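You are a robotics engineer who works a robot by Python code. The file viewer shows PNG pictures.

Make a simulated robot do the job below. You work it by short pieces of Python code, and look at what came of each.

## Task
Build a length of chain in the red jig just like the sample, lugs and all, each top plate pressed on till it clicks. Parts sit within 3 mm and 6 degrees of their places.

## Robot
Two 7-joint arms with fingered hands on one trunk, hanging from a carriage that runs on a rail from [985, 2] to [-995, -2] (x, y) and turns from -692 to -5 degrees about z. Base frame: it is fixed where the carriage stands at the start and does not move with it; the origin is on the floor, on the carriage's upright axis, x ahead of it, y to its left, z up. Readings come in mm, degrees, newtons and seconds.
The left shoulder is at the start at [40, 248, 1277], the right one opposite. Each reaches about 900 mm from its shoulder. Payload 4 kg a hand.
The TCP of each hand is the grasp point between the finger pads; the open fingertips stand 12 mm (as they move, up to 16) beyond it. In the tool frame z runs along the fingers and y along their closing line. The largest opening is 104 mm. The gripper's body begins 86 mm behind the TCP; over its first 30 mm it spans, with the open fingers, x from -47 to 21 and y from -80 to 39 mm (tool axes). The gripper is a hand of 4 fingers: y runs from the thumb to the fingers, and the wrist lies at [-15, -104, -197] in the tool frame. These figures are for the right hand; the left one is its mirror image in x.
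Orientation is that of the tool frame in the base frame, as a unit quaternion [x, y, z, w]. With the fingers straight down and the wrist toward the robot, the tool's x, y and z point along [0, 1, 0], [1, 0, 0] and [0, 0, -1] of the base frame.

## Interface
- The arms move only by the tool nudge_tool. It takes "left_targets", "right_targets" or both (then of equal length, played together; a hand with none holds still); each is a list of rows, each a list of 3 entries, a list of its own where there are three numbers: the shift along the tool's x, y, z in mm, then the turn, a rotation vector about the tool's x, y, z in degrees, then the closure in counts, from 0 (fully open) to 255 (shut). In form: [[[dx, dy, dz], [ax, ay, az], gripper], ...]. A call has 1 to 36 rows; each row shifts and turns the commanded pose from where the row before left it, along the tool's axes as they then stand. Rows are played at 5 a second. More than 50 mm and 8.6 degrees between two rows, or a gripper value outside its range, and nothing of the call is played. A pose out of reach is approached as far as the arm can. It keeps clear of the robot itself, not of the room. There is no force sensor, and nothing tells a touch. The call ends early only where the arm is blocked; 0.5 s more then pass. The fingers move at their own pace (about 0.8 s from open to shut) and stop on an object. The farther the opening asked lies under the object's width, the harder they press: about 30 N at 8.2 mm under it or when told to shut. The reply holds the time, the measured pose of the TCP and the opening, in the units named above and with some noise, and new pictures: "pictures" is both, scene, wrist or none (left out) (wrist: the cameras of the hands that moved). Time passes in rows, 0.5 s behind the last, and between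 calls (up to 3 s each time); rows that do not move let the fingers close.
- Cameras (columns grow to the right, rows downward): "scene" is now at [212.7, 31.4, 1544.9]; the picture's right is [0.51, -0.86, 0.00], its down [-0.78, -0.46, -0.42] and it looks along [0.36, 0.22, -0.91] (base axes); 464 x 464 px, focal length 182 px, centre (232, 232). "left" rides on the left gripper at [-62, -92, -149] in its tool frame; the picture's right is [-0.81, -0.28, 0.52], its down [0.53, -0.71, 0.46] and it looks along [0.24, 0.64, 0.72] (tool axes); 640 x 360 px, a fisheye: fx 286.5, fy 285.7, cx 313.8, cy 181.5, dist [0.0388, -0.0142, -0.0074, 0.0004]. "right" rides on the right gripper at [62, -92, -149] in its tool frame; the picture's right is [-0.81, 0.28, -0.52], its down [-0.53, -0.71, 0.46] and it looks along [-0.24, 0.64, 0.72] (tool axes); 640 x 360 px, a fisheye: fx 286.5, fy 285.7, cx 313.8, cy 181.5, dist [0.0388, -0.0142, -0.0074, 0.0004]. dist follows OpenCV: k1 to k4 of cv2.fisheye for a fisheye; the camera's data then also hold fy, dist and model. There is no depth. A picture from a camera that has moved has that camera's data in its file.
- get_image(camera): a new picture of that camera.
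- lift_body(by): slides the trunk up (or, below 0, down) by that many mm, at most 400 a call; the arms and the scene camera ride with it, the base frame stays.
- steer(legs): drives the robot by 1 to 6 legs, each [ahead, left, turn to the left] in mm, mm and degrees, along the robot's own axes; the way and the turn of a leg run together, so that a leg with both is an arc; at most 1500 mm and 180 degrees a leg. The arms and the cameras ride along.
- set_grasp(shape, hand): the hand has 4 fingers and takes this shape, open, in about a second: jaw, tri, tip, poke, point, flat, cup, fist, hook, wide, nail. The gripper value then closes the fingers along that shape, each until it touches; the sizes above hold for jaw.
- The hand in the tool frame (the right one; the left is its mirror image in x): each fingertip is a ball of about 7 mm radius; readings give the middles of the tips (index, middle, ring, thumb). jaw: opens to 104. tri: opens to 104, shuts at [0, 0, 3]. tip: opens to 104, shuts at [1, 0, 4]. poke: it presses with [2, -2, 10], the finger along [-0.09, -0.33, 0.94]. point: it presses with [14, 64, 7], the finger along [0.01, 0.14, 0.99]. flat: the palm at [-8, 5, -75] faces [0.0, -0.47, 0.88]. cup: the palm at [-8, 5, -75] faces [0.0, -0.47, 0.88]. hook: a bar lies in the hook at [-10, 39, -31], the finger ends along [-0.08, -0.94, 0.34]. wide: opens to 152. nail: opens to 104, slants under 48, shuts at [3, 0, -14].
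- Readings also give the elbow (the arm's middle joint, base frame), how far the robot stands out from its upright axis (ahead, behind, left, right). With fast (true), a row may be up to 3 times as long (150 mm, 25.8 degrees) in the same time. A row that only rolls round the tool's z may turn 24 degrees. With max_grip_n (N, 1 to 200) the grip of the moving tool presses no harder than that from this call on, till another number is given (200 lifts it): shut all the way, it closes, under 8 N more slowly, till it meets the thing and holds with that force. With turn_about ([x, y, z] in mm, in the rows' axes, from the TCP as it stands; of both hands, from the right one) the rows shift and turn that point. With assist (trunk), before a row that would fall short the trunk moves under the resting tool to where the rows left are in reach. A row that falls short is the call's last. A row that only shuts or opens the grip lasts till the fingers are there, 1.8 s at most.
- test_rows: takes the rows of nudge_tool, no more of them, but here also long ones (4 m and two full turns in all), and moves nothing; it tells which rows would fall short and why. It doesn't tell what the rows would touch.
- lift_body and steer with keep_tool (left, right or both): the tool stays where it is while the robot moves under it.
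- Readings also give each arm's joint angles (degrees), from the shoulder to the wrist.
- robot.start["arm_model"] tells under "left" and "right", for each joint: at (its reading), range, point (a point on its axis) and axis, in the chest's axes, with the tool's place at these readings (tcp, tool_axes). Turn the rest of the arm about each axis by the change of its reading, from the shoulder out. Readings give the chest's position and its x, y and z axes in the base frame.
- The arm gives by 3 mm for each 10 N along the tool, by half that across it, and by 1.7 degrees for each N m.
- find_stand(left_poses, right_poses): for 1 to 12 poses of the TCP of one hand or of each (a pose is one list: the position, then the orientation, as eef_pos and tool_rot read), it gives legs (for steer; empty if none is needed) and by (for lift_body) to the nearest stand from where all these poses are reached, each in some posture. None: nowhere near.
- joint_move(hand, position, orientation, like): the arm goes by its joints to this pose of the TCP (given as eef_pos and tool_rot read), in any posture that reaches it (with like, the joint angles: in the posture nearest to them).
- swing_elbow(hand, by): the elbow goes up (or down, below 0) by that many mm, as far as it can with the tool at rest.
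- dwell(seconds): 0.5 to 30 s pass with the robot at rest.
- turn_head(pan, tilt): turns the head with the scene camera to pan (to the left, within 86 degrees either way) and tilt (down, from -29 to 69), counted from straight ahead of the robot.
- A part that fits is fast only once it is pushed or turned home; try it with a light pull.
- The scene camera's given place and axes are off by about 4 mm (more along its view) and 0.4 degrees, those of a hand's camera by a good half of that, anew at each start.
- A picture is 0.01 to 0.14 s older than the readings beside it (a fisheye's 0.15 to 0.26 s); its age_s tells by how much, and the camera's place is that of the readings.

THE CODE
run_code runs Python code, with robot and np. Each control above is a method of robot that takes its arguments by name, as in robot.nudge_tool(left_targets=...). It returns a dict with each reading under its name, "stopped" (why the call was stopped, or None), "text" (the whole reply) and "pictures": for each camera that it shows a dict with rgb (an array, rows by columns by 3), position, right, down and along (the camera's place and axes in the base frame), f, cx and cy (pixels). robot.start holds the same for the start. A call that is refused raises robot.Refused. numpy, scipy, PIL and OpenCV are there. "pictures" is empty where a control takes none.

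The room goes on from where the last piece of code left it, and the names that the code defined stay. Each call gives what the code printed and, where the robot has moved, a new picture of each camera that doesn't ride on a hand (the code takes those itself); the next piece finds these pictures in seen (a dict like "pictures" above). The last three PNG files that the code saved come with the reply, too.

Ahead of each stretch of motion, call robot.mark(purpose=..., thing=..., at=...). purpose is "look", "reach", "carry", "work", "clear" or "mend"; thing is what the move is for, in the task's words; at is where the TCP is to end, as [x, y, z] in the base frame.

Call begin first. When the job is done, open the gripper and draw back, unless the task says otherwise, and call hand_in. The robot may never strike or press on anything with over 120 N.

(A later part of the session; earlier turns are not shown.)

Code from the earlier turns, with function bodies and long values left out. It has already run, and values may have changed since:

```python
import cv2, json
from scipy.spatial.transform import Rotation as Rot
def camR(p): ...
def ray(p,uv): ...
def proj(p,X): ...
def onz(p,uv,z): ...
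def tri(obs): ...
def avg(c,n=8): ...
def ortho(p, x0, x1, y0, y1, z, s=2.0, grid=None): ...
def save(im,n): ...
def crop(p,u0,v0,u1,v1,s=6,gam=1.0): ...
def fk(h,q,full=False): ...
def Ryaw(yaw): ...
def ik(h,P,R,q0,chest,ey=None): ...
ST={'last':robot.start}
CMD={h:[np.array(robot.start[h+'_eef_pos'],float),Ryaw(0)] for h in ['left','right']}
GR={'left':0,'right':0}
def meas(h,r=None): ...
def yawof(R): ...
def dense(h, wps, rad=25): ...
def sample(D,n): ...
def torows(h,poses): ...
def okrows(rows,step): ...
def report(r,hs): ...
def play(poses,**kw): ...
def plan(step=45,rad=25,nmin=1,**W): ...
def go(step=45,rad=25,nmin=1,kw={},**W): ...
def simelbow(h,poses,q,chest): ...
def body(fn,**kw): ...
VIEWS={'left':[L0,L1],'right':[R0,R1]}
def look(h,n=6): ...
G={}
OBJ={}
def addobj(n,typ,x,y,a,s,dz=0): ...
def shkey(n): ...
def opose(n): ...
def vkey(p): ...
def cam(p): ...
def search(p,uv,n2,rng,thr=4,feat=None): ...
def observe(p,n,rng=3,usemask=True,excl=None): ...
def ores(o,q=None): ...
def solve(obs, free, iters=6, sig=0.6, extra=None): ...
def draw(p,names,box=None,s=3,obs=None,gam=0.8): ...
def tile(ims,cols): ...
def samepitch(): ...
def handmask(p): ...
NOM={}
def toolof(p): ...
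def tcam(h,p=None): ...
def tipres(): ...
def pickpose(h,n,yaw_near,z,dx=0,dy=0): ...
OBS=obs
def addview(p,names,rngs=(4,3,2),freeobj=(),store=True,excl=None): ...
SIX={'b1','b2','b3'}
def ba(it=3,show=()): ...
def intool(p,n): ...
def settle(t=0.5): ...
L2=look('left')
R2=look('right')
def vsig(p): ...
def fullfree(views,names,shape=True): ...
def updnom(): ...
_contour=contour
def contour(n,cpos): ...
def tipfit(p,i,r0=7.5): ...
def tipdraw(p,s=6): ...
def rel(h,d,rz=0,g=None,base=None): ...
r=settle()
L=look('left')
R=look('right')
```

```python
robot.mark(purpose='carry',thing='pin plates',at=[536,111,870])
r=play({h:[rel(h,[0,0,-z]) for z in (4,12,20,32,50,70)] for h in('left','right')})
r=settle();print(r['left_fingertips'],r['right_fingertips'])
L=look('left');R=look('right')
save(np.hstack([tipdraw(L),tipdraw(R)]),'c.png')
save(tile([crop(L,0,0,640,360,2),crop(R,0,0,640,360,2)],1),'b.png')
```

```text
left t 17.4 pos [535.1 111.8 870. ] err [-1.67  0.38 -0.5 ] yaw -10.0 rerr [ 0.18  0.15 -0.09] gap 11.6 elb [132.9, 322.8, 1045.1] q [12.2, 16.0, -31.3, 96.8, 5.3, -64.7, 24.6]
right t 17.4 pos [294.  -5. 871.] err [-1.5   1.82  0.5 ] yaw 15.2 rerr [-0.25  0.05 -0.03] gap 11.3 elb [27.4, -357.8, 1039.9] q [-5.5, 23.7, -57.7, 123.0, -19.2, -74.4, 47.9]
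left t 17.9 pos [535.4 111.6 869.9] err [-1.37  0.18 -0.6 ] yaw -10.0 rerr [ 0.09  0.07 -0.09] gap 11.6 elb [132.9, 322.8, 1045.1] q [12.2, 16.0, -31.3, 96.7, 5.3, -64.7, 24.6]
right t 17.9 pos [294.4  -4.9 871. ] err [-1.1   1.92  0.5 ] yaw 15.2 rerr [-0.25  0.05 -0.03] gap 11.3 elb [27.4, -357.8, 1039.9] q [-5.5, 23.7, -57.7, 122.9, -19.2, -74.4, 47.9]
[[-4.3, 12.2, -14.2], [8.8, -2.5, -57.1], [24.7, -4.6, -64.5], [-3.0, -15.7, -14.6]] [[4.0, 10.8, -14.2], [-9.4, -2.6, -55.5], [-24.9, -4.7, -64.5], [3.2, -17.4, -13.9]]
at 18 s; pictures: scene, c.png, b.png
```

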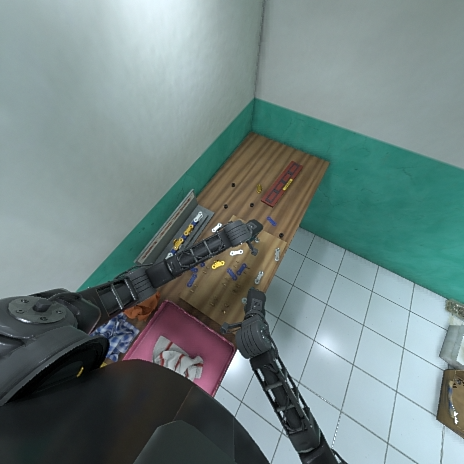

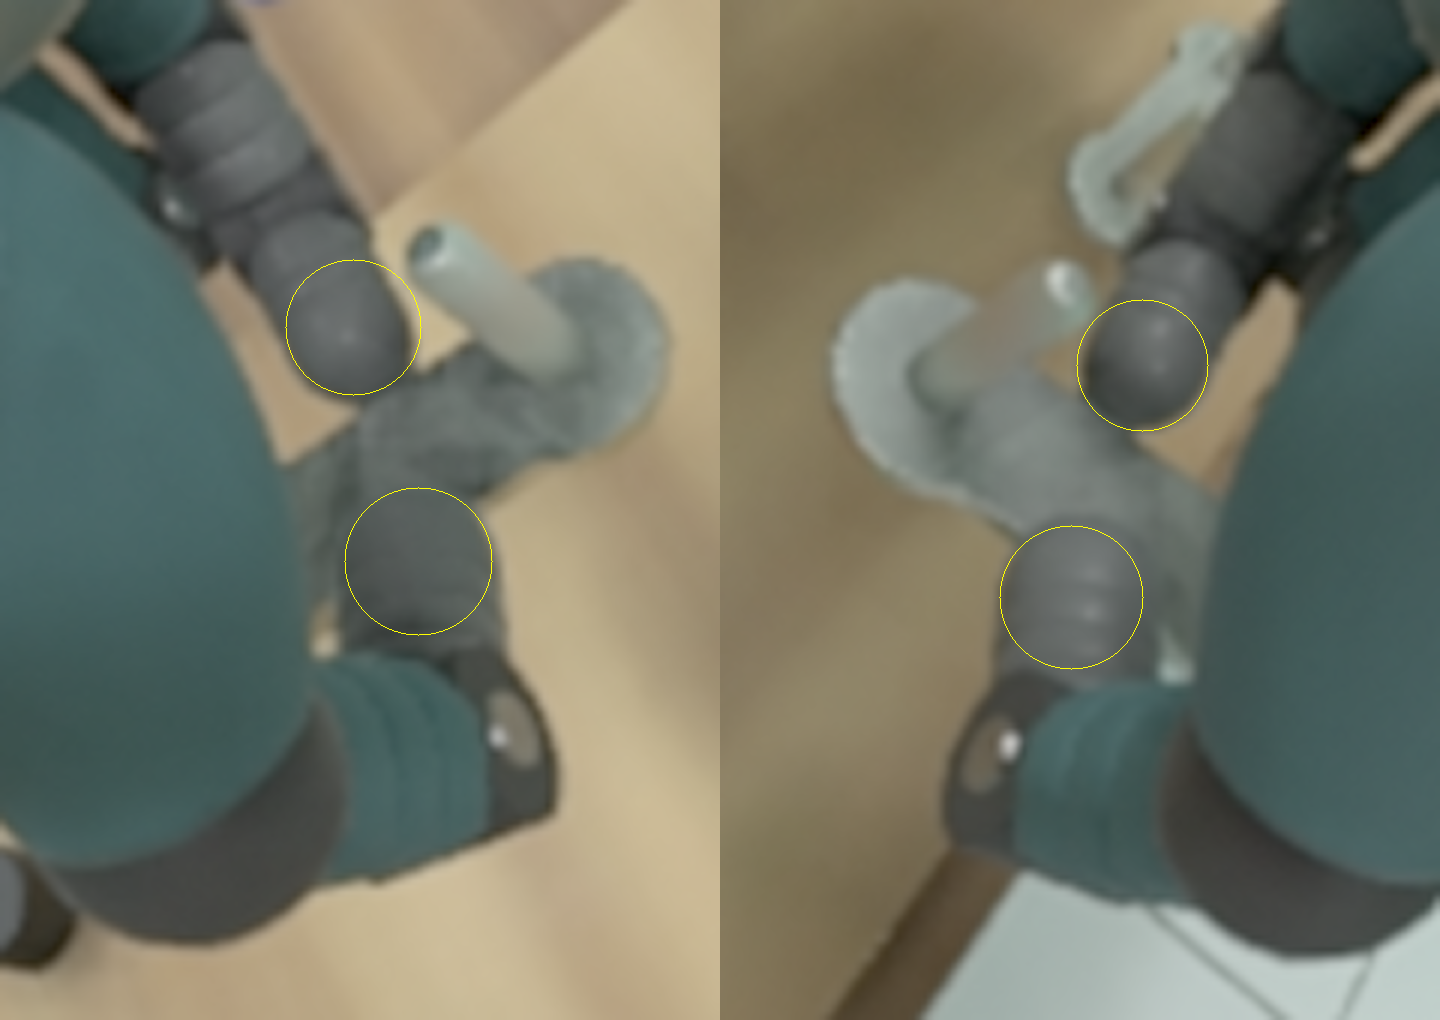

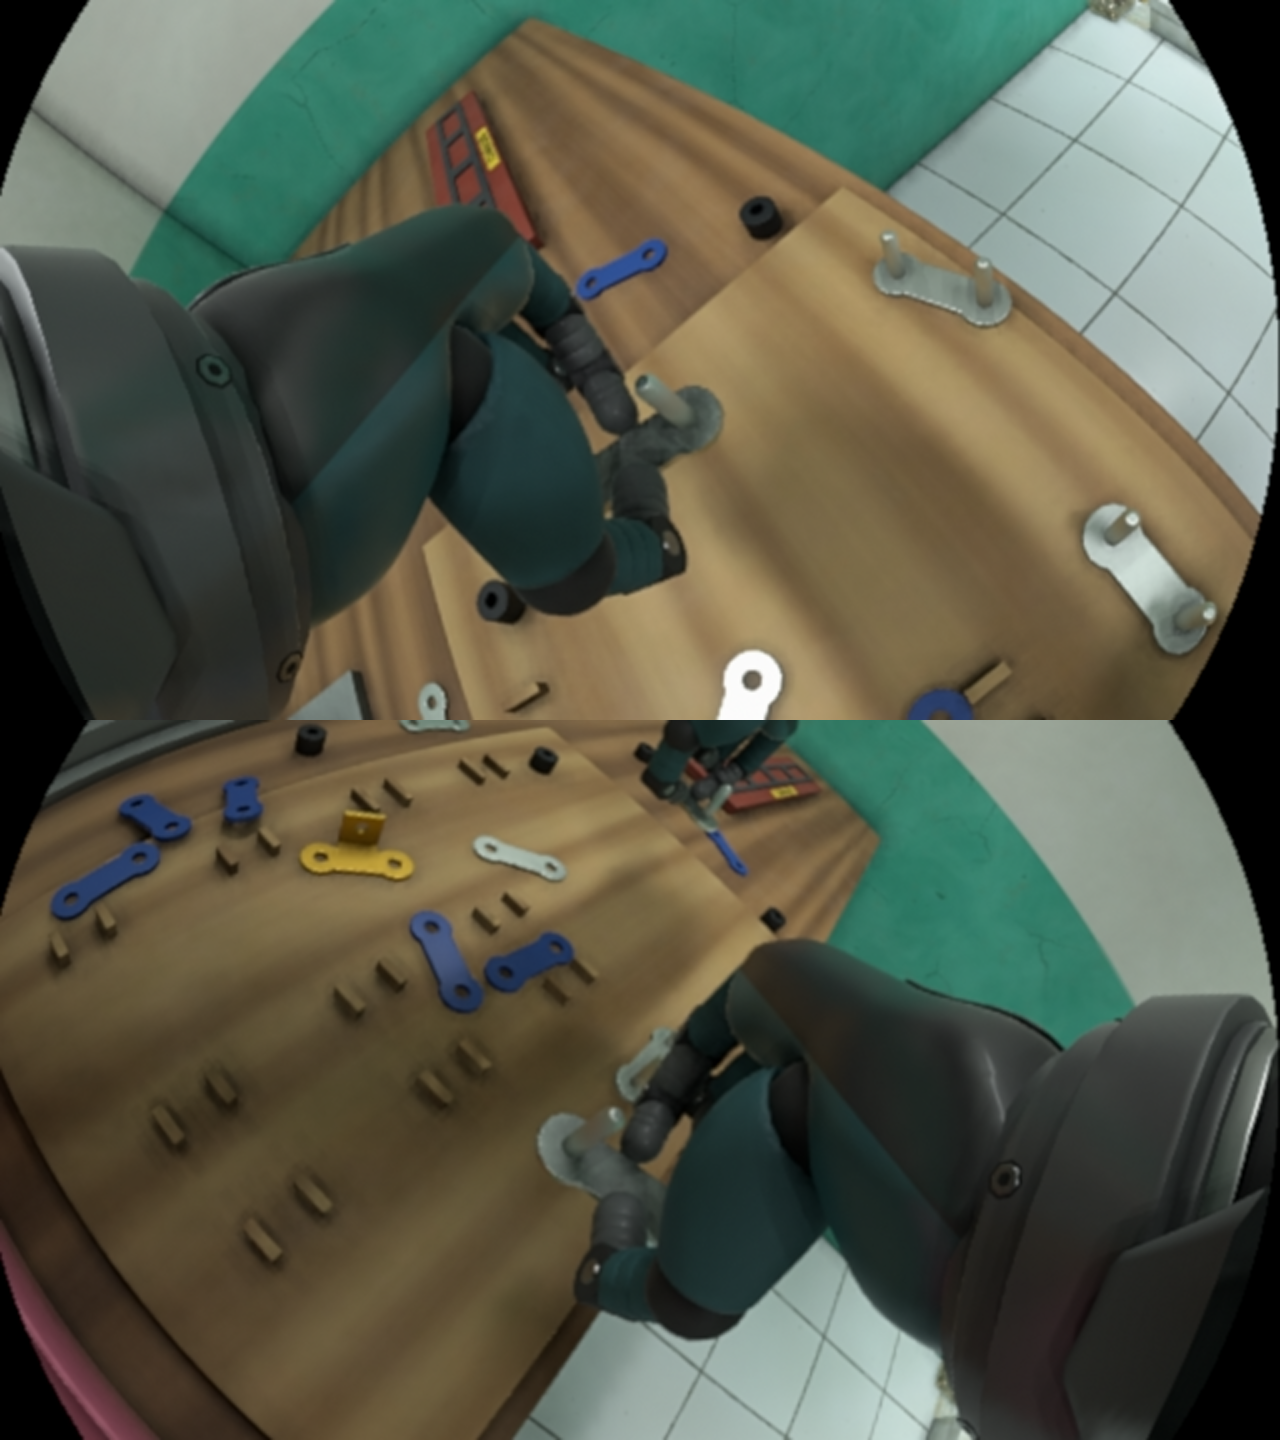

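```python
def drive(d):
    a=ST['last']['robot x, y, heading'];r=robot.steer(legs=[[d,0,0]]);b=r['robot x, y, heading'];ST['last']=r
    for h in CMD: CMD[h][0]=CMD[h][0]+[b[0]-a[0],b[1]-a[1],0]
    print('base',a,'->',b,r['stands out']);report(r,['left','right']);return r
robot.mark(purpose='carry',thing='pin plates',at=[1082,122,812])
r=drive(500)
print(r['left_fingertips'],r['right_fingertips'])
ps=plan(left=[((1082,122,870),Ryaw(-94.5),255)],right=[((922,134,870),Ryaw(85.5),255)])
print(robot.test_rows(left_targets=torows('left',ps['left']),right_targets=torows('right',ps['right']))['text'])
for h in ps: print(simelbow(h,ps[h],np.array(r[h+'_joint angles']),np.array(r['chest position'])))
```

```text
base [0.7, 0.4, -0.1] -> [491.4, 2.8, 0.4] [590.0, 94.0, 396.0, 429.0]
left t 21.3 pos [1026.6  116.5  871.2] err [-0.87  2.68  0.7 ] yaw -9.3 rerr [0.09 0.07 0.56] gap 11.6 elb [620.8, 324.8, 1042.4] q [12.3, 15.9, -31.3, 96.7, 5.3, -64.8, 24.6]
right t 21.3 pos [784.4  -2.3 871.3] err [-1.8   2.12  0.8 ] yaw 15.7 rerr [-0.18  0.14  0.45] gap 11.2 elb [523.2, -352.7, 1037.0] q [-5.5, 23.7, -57.7, 122.9, -19.2, -74.4, 47.9]
[[-4.3, 12.2, -14.2], [8.8, -2.5, -57.1], [24.7, -4.6, -64.5], [-3.0, -15.7, -14.6]] [[4.8, 11.4, -12.4], [-9.4, -2.6, -55.5], [-24.9, -4.7, -64.5], [3.2, -17.4, -13.9]]
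every row is in reach
left fingertips at the last pose, as now bent (base frame): [[1076.0, 114.0, 884.0], [1090.0, 128.0, 927.0], [1107.0, 128.0, 934.0], [1079.0, 141.0, 886.0]]
right fingertips at the last pose, as now bent (base frame): [[917.0, 148.0, 883.0], [929.0, 134.0, 926.0], [945.0, 131.0, 934.0], [916.0, 120.0, 884.0]]
([([629.0, 332.0, 1047.0], np.float64(0.0)), ([639.0, 345.0, 1054.0], np.float64(0.0)), ([650.0, 355.0, 1062.0], np.float64(0.0)), ([662.0, 362.0, 1070.0], np.float64(0.0)), ([675.0, 365.0, 1078.0], np.float64(0.0)), ([688.0, 364.0, 1085.0], np.float64(0.0)), ([701.0, 360.0, 1091.0], np.float64(0.0)), ([716.0, 353.0, 1099.0], np.float64(0.0)), ([731.0, 344.0, 1107.0], np.float64(0.0)), ([748.0, 332.0, 1117.0], np.float64(0.0)), ([763.0, 320.0, 1128.0], np.float64(0.0)), ([770.0, 314.0, 1134.0], np.float64(0.0))], array([ 44.07,  14.86, -39.11,  50.11,  72.92, -76.5 , -83.52]))
([([530.0, -353.0, 1038.0], np.float64(0.0)), ([550.0, -352.0, 1039.0], np.float64(0.0)), ([572.0, -350.0, 1040.0], np.float64(0.0)), ([594.0, -347.0, 1043.0], np.float64(0.0)), ([616.0, -342.0, 1047.0], np.float64(0.0)), ([638.0, -336.0, 1052.0], np.float64(0.0)), ([660.0, -328.0, 1058.0], np.float64(0.0)), ([680.0, -318.0, 1065.0], np.float64(0.0)), ([699.0, -306.0, 1073.0], np.float64(0.0)), ([717.0, -290.0, 1082.0], np.float64(0.0)), ([730.0, -274.0, 1089.0], np.float64(0.0)), ([736.0, -266.0, 1093.0], np.float64(0.0))], array([ 36.7 ,   8.16, -65.91,  79.7 ,  54.48, -56.95, -31.23]))
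at 21 s; pictures: scene
```

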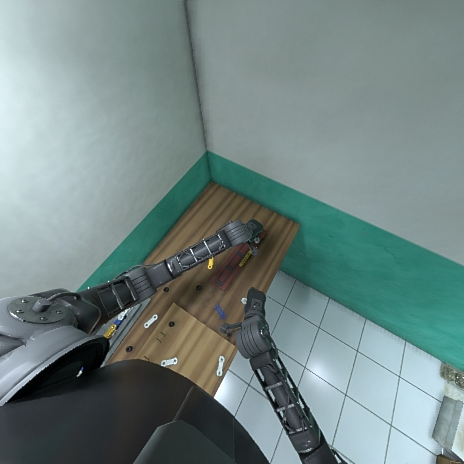

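```python
def rotcmd(b,da):
    Rz=Rot.from_euler('z',da,degrees=True).as_matrix();c=np.array([b[0],b[1],0])
    for h in CMD: CMD[h]=[c+Rz@(CMD[h][0]-c),Rz@CMD[h][1]]
rotcmd([491.4,2.8],0.5)
def drive(d):
    a=ST['last']['robot x, y, heading'];r=robot.steer(legs=[[d,0,0]]);b=r['robot x, y, heading'];ST['last']=r
    for h in CMD: CMD[h][0]=CMD[h][0]+[b[0]-a[0],b[1]-a[1],0]
    rotcmd(b,b[2]-a[2])
    print('base',a,'->',b,r['stands out']);report(r,['left','right']);return r
robot.mark(purpose='carry',thing='pin plates',at=[998,128,812])
r=go(left=[((998,128,850),Ryaw(-94.8),255)],right=[((838,143,850),Ryaw(85.2),255)])
r=settle();print(r['left_fingertips'],r['right_fingertips'])
L=look('left');R=look('right')
save(crop(L,0,0,640,360,2.2),'a.png');save(crop(R,0,0,640,360,2.2),'b.png')
```

```text
left t 24.2 pos [997.8 126.7 850.1] err [-0.2 -1.3  0.1] yaw -94.9 rerr [ 0.11 -0.   -0.13] gap 10.6 elb [705.8, 379.6, 1104.7] q [32.3, 26.7, -44.7, 74.1, 76.0, -71.5, -74.2]
right t 24.2 pos [839.8 143.8 850.2] err [1.8 0.8 0.2] yaw 85.1 rerr [-0.23 -0.1  -0.13] gap 8.3 elb [708.7, -284.6, 1070.9] q [30.8, 12.2, -72.4, 91.2, 43.8, -54.6, -18.7]
left t 24.8 pos [998.1 126.6 850.2] err [ 0.1 -1.4  0.2] yaw -94.9 rerr [ 0.11 -0.   -0.13] gap 11.4 elb [705.8, 379.6, 1104.7] q [32.3, 26.7, -44.7, 74.2, 75.9, -71.5, -74.1]
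right t 24.8 pos [840.  143.6 850.2] err [2.  0.6 0.2] yaw 85.0 rerr [-0.23 -0.1  -0.24] gap 0.0 elb [708.3, -285.2, 1073.6] q [30.8, 12.2, -72.4, 91.2, 43.8, -54.6, -18.7]
[[-2.7, 11.8, -12.6], [8.8, -2.5, -57.1], [24.7, -4.6, -64.5], [-2.1, -15.3, -14.1]] [[4.3, 4.6, -13.8], [-8.6, -3.5, -46.5], [-24.9, -6.6, -55.3], [3.8, -7.4, -14.8]]
at 25 s; pictures: scene, a.png, b.png
```

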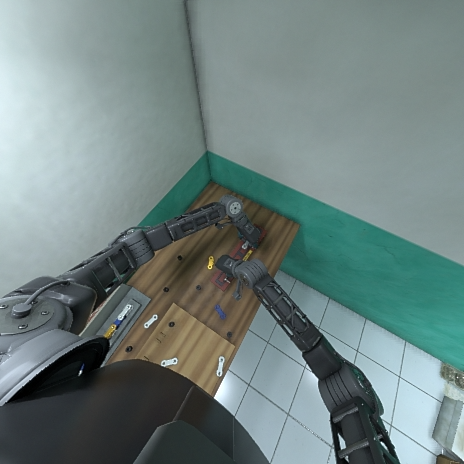

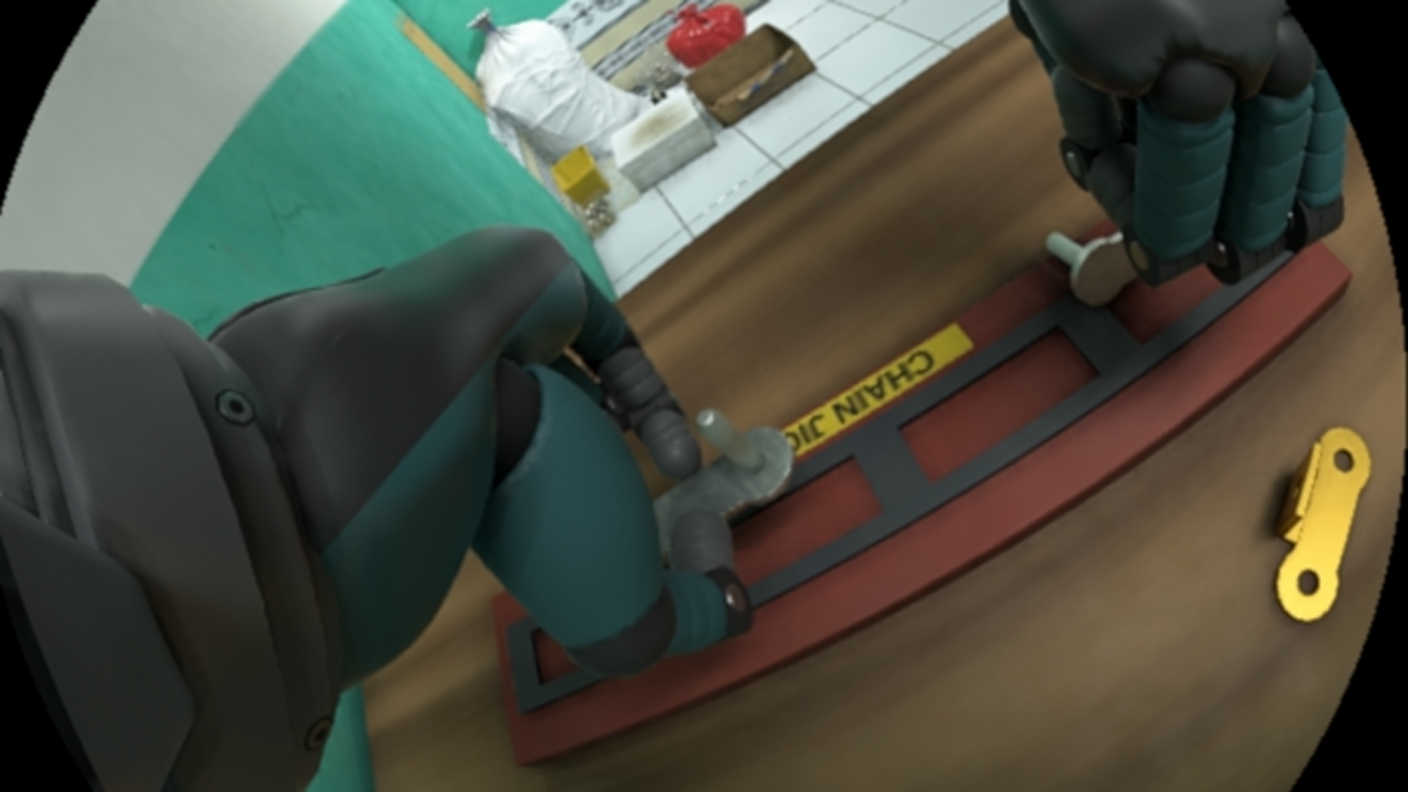

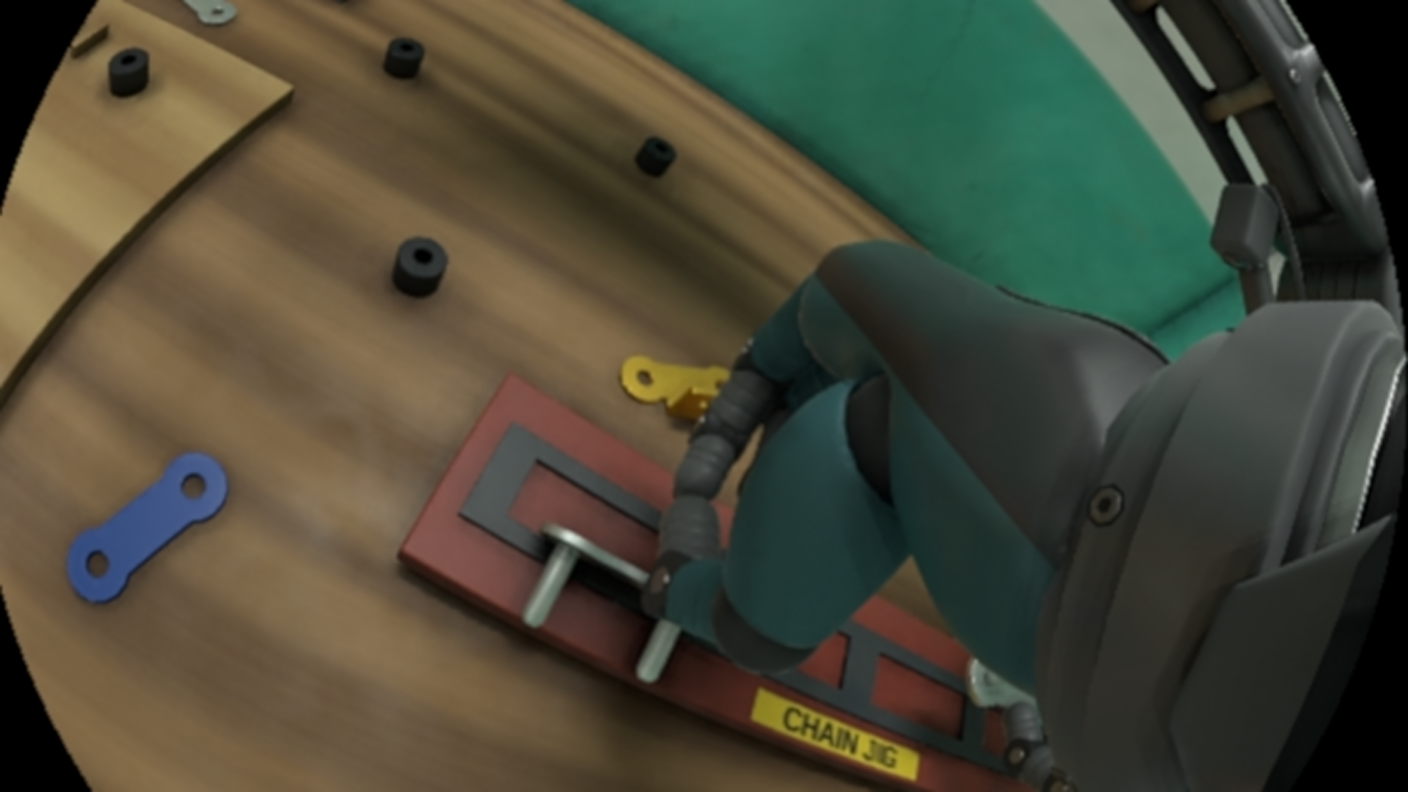

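```python
Lb=look('left');Rb=look('right')
print(Lb['position'],L['position'])
save(np.hstack([crop(Lb,260,150,400,290,5,.7),crop(Lb,440,50,580,190,5,.7)]),'a.png');save(crop(Rb,170,160,370,340,6,.7),'b.png')
x=robot.get_image(camera='scene');print(x['text'])
save(tile([ortho(cam(Lb),760,1140,60,210,815,3.5,20),ortho(cam(Rb),760,1140,60,210,815,3.5,20)],1),'c.png')
```

```text
[ 946.   223.2 1001.6] [ 946.   223.2 1001.6]
taken
at 25 s; pictures: a.png, b.png, c.png
```

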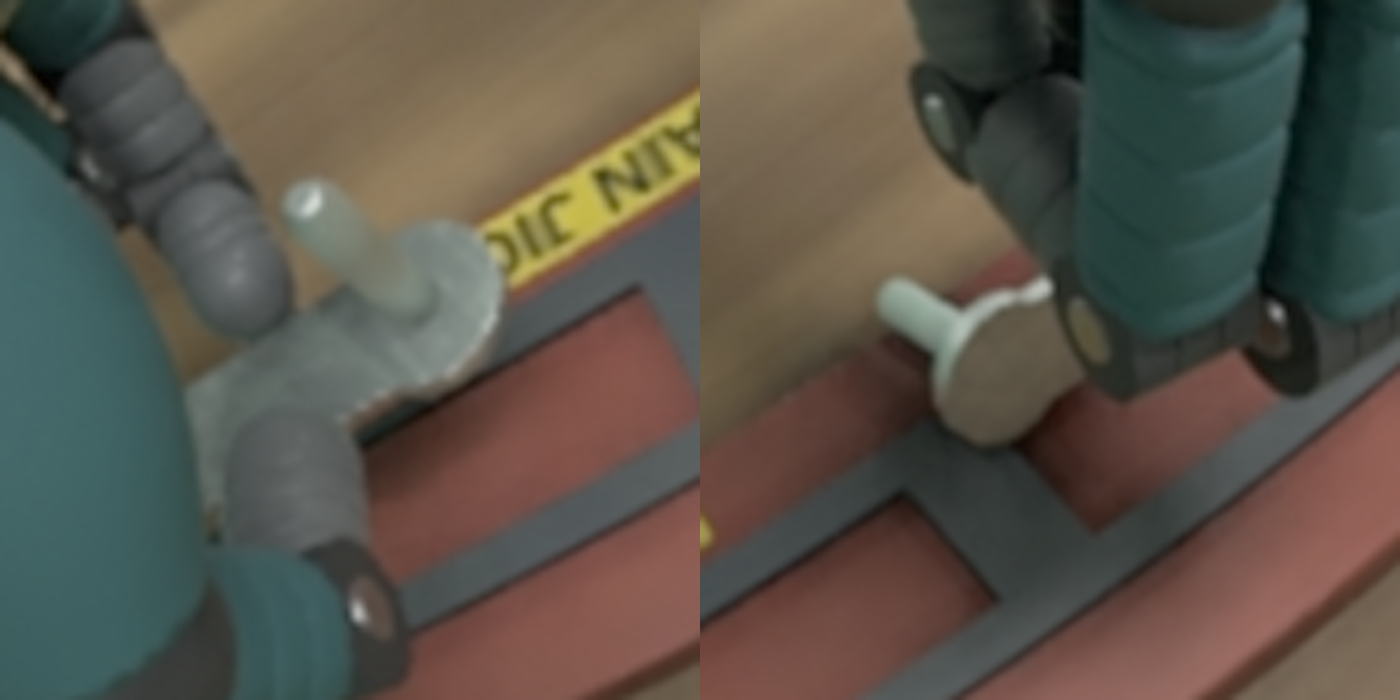

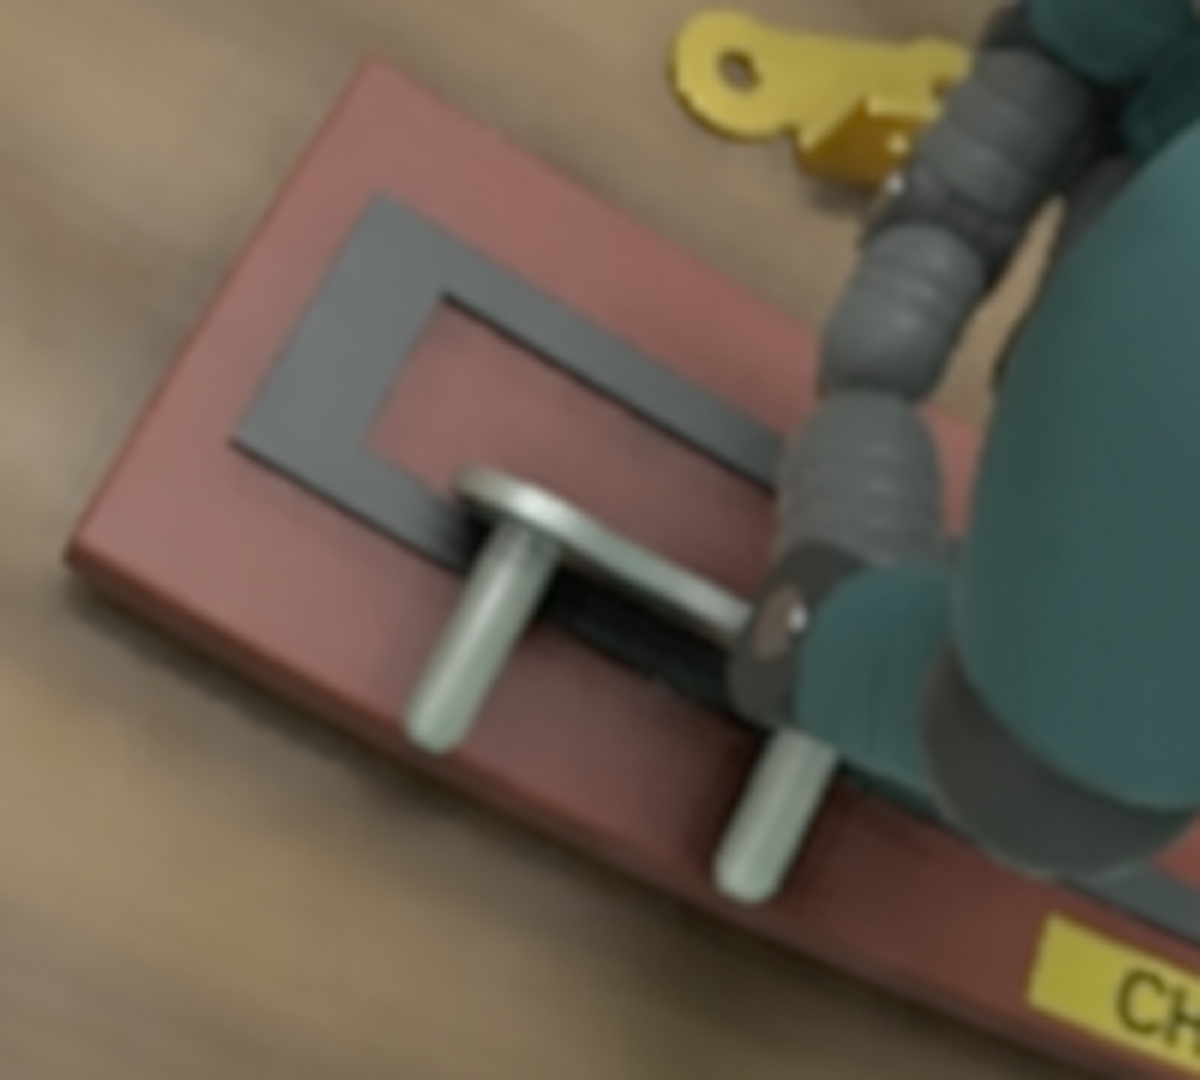

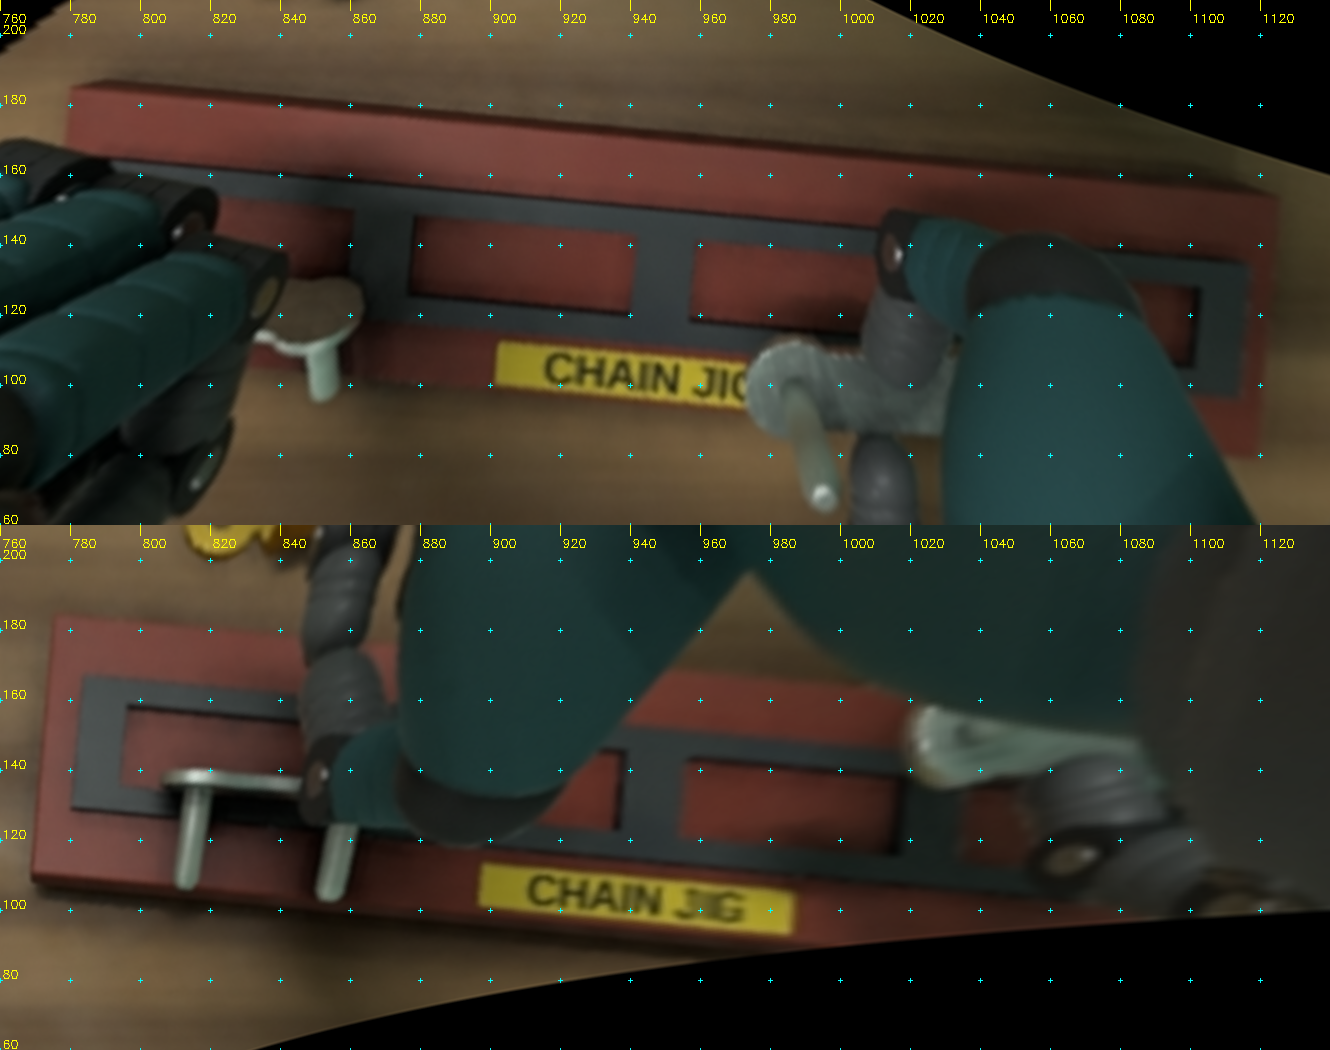

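```python
VIEWS['left'].pop();VIEWS['right'].pop()
G['sh_jig']=np.array([1,31.7,11.6,2.,166.5,19.5,-45.,45.,-34.5,-21.5])
OBJ['jig']={'typ':'jig','s':2};G['jig']=np.array([948.,132.,814.,-4.6,0,0])
def jigcontour(n,cpos):
    sh=G['sh_jig'];P,R=opose(n);c=R.T@(cpos-P);Ms=[];Ns=[];Ts=[]
    def add(M,nr,tag):
        nr=np.array(nr,float);X=M@sh
        if tag<2: M[2,3]=0. if np.dot(nr[:2],c[:2]-X[:2])>0 else 1.
        else: M[2,0]=0.3
        Ms.append(M);Ns.append(nr);Ts.append(tag)
    Z=lambda:np.zeros((3,len(sh)))
    for s in(-1,1):
        for x in np.arange(-162,163,6.): M=Z();M[0,0]=x;M[1,5]=s;add(M,[0,s,0],0)
        for y in np.arange(-16,17,2.): M=Z();M[0,4]=s;M[1,0]=y;add(M,[s,0,0],0)
        for cx in(-120,-40,40,120):
            for x in np.arange(-27,28,6.): M=Z();M[0,0]=cx+x;M[1,2]=s;add(M,[0,-s,0],1)
            for y in np.arange(-8.75,9,2.5): M=Z();M[0,0]=cx;M[0,1]=s;M[1,0]=y;add(M,[-s,0,0],1)
        for y in np.arange(-32,-23,2.): M=Z();M[0,7 if s>0 else 6]=1;M[1,0]=y;add(M,[s,0,0],2)
    return np.array(Ms),np.array(Ns),np.array(Ts)
def samp(im,uv): return cv2.remap(im.astype(np.float32),uv[None,:,0].astype(np.float32),uv[None,:,1].astype(np.float32),cv2.INTER_LINEAR)[0]
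_observe=observe
def observe(p,n,rng=3,usemask=True,excl=None):
    if OBJ[n]['typ']!='jig': return _observe(p,n,rng,usemask,excl)
    q=cam(p);M,N,T=contour(n,q['position']);P,R=opose(n);X=(M@G['sh_jig'])@R.T+P;uv=proj(q,X)
    t2=proj(q,X+0.2*np.cross(N,[0,0,1.])@R.T)-uv;t2/=np.linalg.norm(t2,axis=1)[:,None];n2=np.stack([-t2[:,1],t2[:,0]],1)
    n2*=np.sign(((proj(q,X+0.2*N@R.T)-uv)*n2).sum(1))[:,None]
    ok=(uv[:,0]>5)&(uv[:,0]<634)&(uv[:,1]>5)&(uv[:,1]<354)&(np.hypot(uv[:,0]-314,uv[:,1]-181)<310)
    if 'core' not in p:
        core=np.zeros((360,640),np.uint8);poly=np.array([[640,130],[560,135],[460,128],[400,105],[368,115],[330,165],[300,215],[285,280],[350,315],[410,270],[470,315],[480,360],[640,360]],float)
        if p['h']=='left': poly[:,0]=np.maximum(627.6-poly[:,0],0)
        cv2.fillPoly(core,[poly.astype(np.int32)],1);p['core']=core>0
    ok&=~p['core'][np.clip(uv[:,1].round().astype(int),0,359),np.clip(uv[:,0].round().astype(int),0,639)]
    if excl is not None: ok&=~excl(M@G['sh_jig'],uv,T)
    if ok.sum()<8: return None
    M,T,uv,n2=M[ok],T[ok],uv[ok],n2[ok];im=p['rgb'];red=im[...,0]-im[...,1]
    d,ok2,st=search(p,uv,n2,rng,2.0,red);d2,ok3,st=search(p,uv,n2,rng,6,im[...,1]);d=np.where(T==2,d2,d);ok2=np.where(T==2,ok3,ok2)
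    u=uv+d[:,None]*n2;a=samp(im,u+2.5*n2);b=samp(im,u-2.5*n2)
    ok2&=(a[:,0]>a[:,1]*1.25)&(a[:,1]<a[:,2]*1.45)&np.where(T==2,b[:,1]>a[:,1]+25,(b[:,0]<b[:,1]*1.3)&(b[:,1]<a[:,0]*1.15))
    if ok2.sum()<8: return None
    return {'p':p,'n':n,'M':M[ok2],'uv':u[ok2],'n2':n2[ok2],'T':T[ok2],'w':1.}
for p in(L,R): cam(p)
G[vkey(L)][:]=0;G[vkey(R)][:]=0
for rng in(7,5,4,3,2,2):
    ob=[observe(L,'jig',rng),observe(R,'jig',rng)]
    F={'jig':([0,1,2,3],None,5),vkey(L):(range(6),0,[2,2,1,.1,.1,.1]),vkey(R):(range(6),0,[2,2,1,.1,.1,.1])}
    if rng<5:F['sh_jig']=([1,2,3,4,5,6,7],None,.5)
    solve(ob,F,3)
print(G['jig'],G['sh_jig'],G[vkey(L)],G[vkey(R)],[(len(o['uv']),np.median(np.abs(ores(o)))) for o in ob])
save(draw(L,['jig'],[200,80,640,360],3.3,ob),'a.png');save(draw(R,['jig'],[160,150,500,360],4,ob),'b.png')
```

```text
[947.64 132.46 814.24  -5.26   0.     0.  ] [  1.    31.59  11.64   2.34 164.97  18.98 -45.22  44.87 -34.5  -21.5 ] [-1.58  0.71 -0.83  0.02  0.02 -0.03] [ 1.57 -0.71  0.83  0.01 -0.01  0.01] [(152, np.float64(0.08243237755991296)), (151, np.float64(0.08219298002871445))]
at 25 s; pictures: a.png, b.png
```

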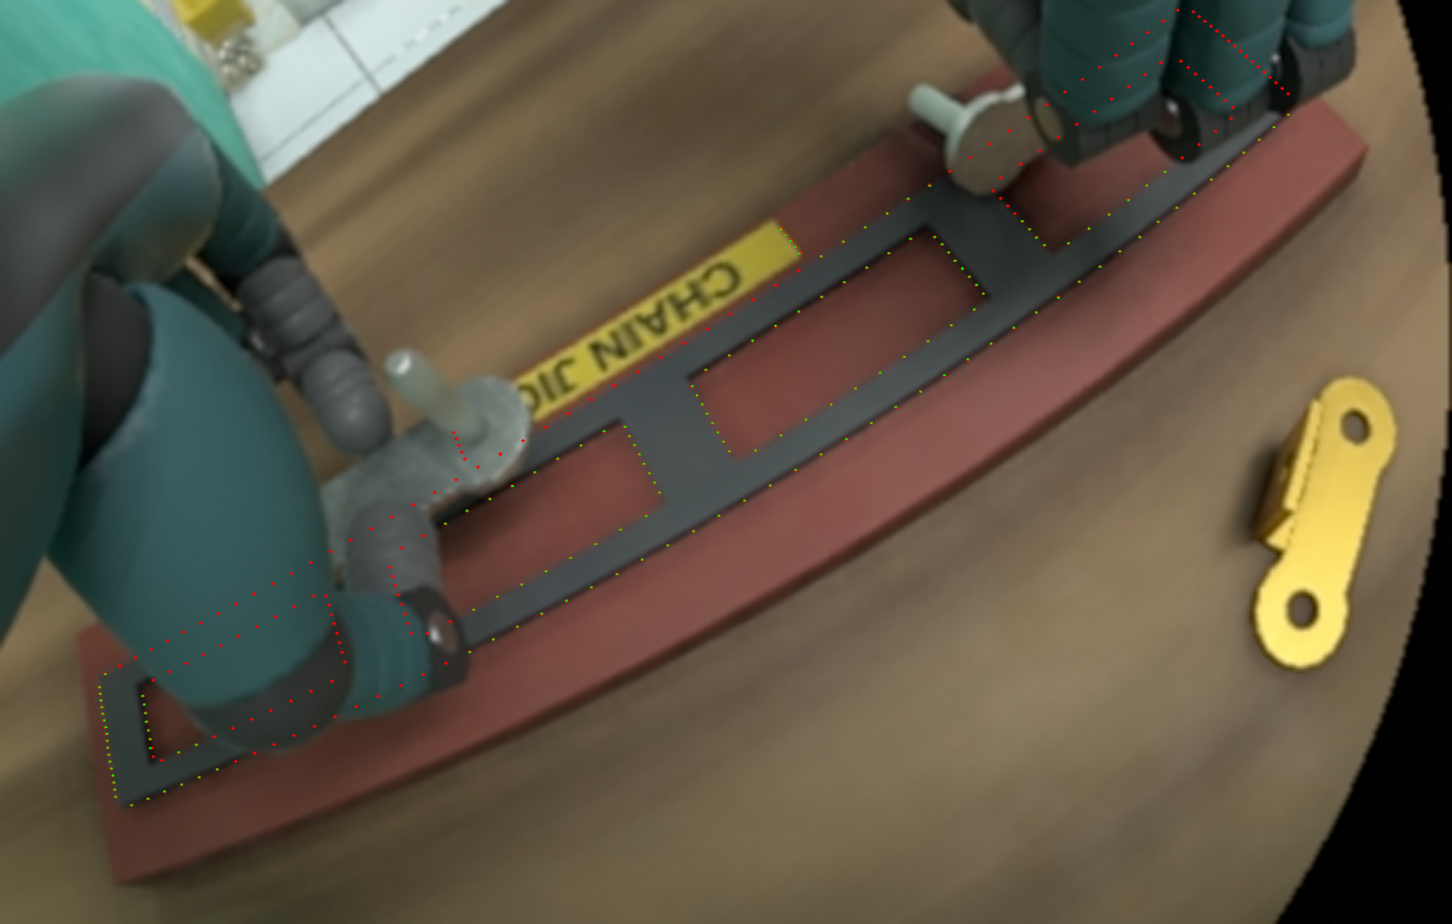

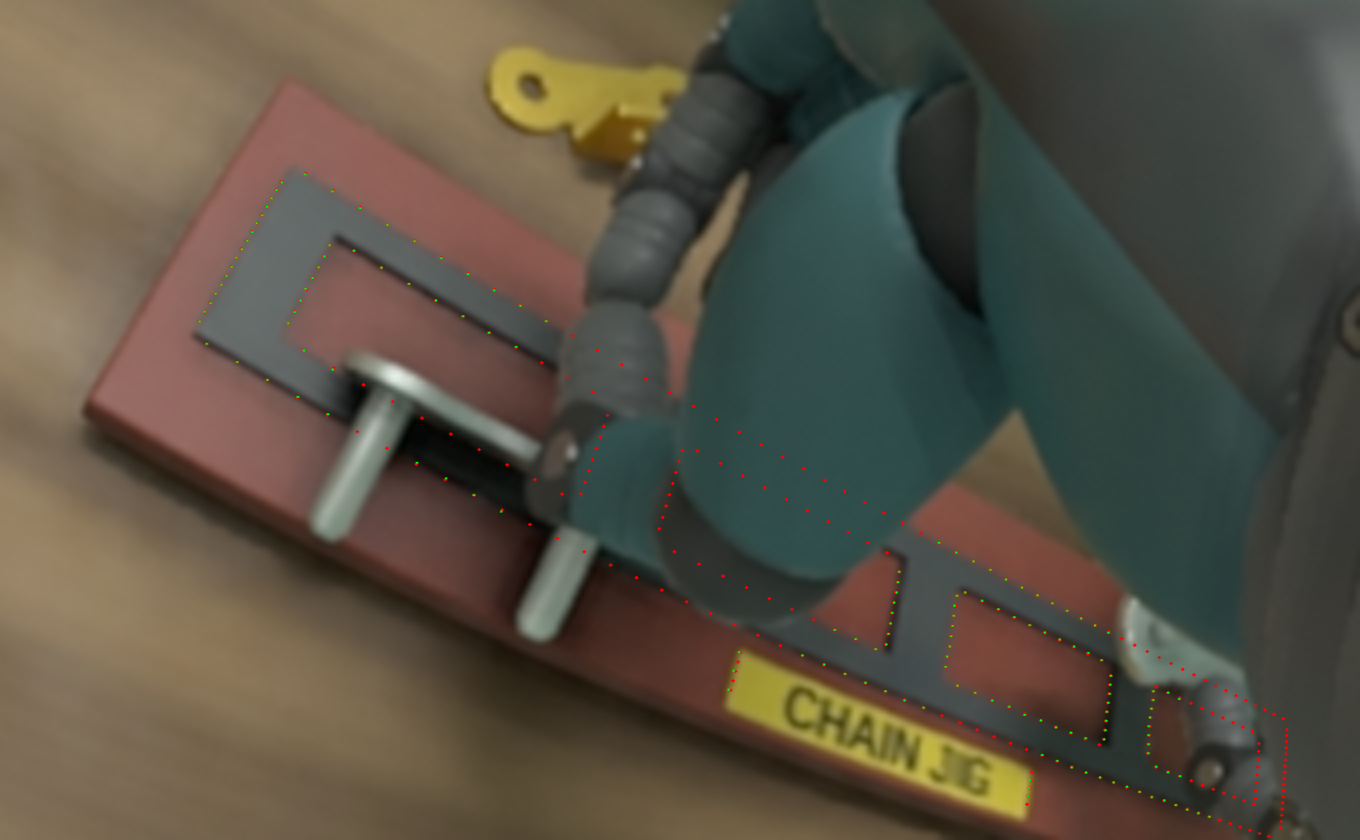

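```python
G['zs']=np.append(G['zs'],0.)
OBS[:]=[o for o in OBS if not (o['p']['id']>=5 and o['n'] in('pA','pD'))]
def addview(p,names,rngs=(4,3,2),freeobj=(),store=True,excl=None,sg=(1.5,1.5,1.5,.15,.15,.15)):
    cam(p)
    for rng in rngs:
        ob=[observe(p,n,rng,excl=excl) for n in names];ob=[o for o in ob if o]
        F={vkey(p):(range(6),0,sg)}
        for n in freeobj: F[n]=([0,1,3] if OBJ[n]['typ']!='rol' else [0,1],None,5)
        solve(ob,F,2)
    print(vkey(p),G[vkey(p)],{o['n']:(len(o['uv']),round(float(np.median(np.abs(ores(o)))),2)) for o in ob})
    if store: OBS[:]=[o for o in OBS if o['p'] is not p]+ob
    return ob
addview(L,['jig','g2'],freeobj=['g2'],rngs=(5,4,3,2));addview(R,['jig','b6','r5','r2','r3','r4'],freeobj=['b6','r5','r2','r3','r4'],rngs=(5,4,3,2))
for p in VIEWS['left'][:2]+VIEWS['right'][:2]:
    o=observe(p,'jig',2)
    if o: o['w']=.5;OBS.append(o)
ba(4,show=['jig','sh_jig','g2','b6'])
for h in VIEWS:
    for p in VIEWS[h]:
        if vkey(p) in G: print(vkey(p),G[vkey(p)])
print(tipres()*2)
# held plate
def setworld(n,typ,P,R):
    OBJ[n]={'typ':typ,'s':3};G[n]=np.concatenate([P,Rot.from_matrix(R).as_euler('ZYX',degrees=True)])
FLIP=np.diag([1.,-1,-1])
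def heldguess(n,typ,p,c,rz=0):
    P,Rt=toolof(p);Ro=Rt@Rot.from_euler('z',rz,degrees=True).as_matrix()@FLIP
    setworld(n,typ,P+Rt@np.array(c,float),Ro)
heldguess('hD','pin',L,[-2.5,-1.5,-7])
save(np.hstack([draw(L,['hD'],[280,160,380,280],7,gam=.7),draw(R,['hD'],[410,240,510,360],7,gam=.7)]),'a.png')
```

```text
v_left8 [-1.86  0.83 -1.14 -0.05 -0.05 -0.01] {'jig': (152, 0.09), 'g2': (81, 0.3)}
v_right8 [ 1.12 -0.5   0.22  0.03 -0.15 -0.05] {'jig': (151, 0.1), 'b6': (90, 0.15), 'r5': (36, 0.12), 'r2': (36, 0.15), 'r3': (36, 0.11), 'r4': (36, 0.08)}
mount_left [-1.1   3.15  2.7  -0.28  0.08 -0.22] [0.51 0.47 0.74 0.06 0.05 0.06]
mount_right [ 2.5   0.48 -1.18 -0.08  0.   -0.02] [0.53 0.48 0.76 0.05 0.05 0.05]
zs [800.95 809.96   0.73   0.  ] [0.86 0.86 0.89]
jig [948.2  132.73 814.24  -5.13   0.     0.  ] [0.37 0.45 0.07]
sh_jig [  1.    31.63  11.62   1.98 164.95  19.01 -45.21  44.74 -34.5  -21.5 ] [0.18 0.16 0.33 0.2  0.16 0.27 0.57 1.   1.  ]
g2 [846.78 231.65   0.   205.95   0.     0.  ] [0.39 0.41 0.23]
b6 [695.92  80.91   0.    67.85   0.     0.  ] [0.33 0.33 0.15]
v_left0 [-0.22  0.11 -0.41  0.05  0.05 -0.02]
v_left1 [ 0.4  -0.07 -0.3   0.02  0.04  0.03]
v_left2 [-0.26  0.08  0.63 -0.1   0.08  0.09]
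v_left3 [-0.99 -0.24  2.53 -0.07  0.07  0.02]
v_left4 [-0.75 -0.23  0.17 -0.05 -0.02  0.01]
v_left5 [-0.19  0.15  0.4  -0.01 -0.03 -0.04]
v_left6 [ 0.46  0.57  0.79 -0.02 -0.    0.04]
v_left7 [0. 0. 0. 0. 0. 0.]
v_left8 [-0.39 -0.1  -0.99  0.01  0.01 -0.01]
v_right0 [ 0.6   0.54 -0.24  0.06 -0.06 -0.08]
v_right1 [-0.16 -0.25 -0.04  0.    0.03  0.02]
v_right2 [ 0.47 -0.75 -0.96 -0.06 -0.23 -0.02]
v_right3 [-1.37 -1.04  3.18 -0.09 -0.06 -0.02]
v_right4 [-1.1  -0.22  0.08 -0.01  0.11 -0.03]
v_right5 [ 0.07 -0.16 -0.04 -0.1   0.01  0.04]
v_right6 [ 0.63 -0.02  0.08 -0.04 -0.02 -0.01]
v_right7 [0. 0. 0. 0. 0. 0.]
v_right8 [ 0.72 -0.23  0.32  0.07  0.02  0.04]
[ 0.4   1.79 -2.43 -2.88 -2.57 -1.99 -2.46 -2.65]
at 25 s; pictures: a.png
```

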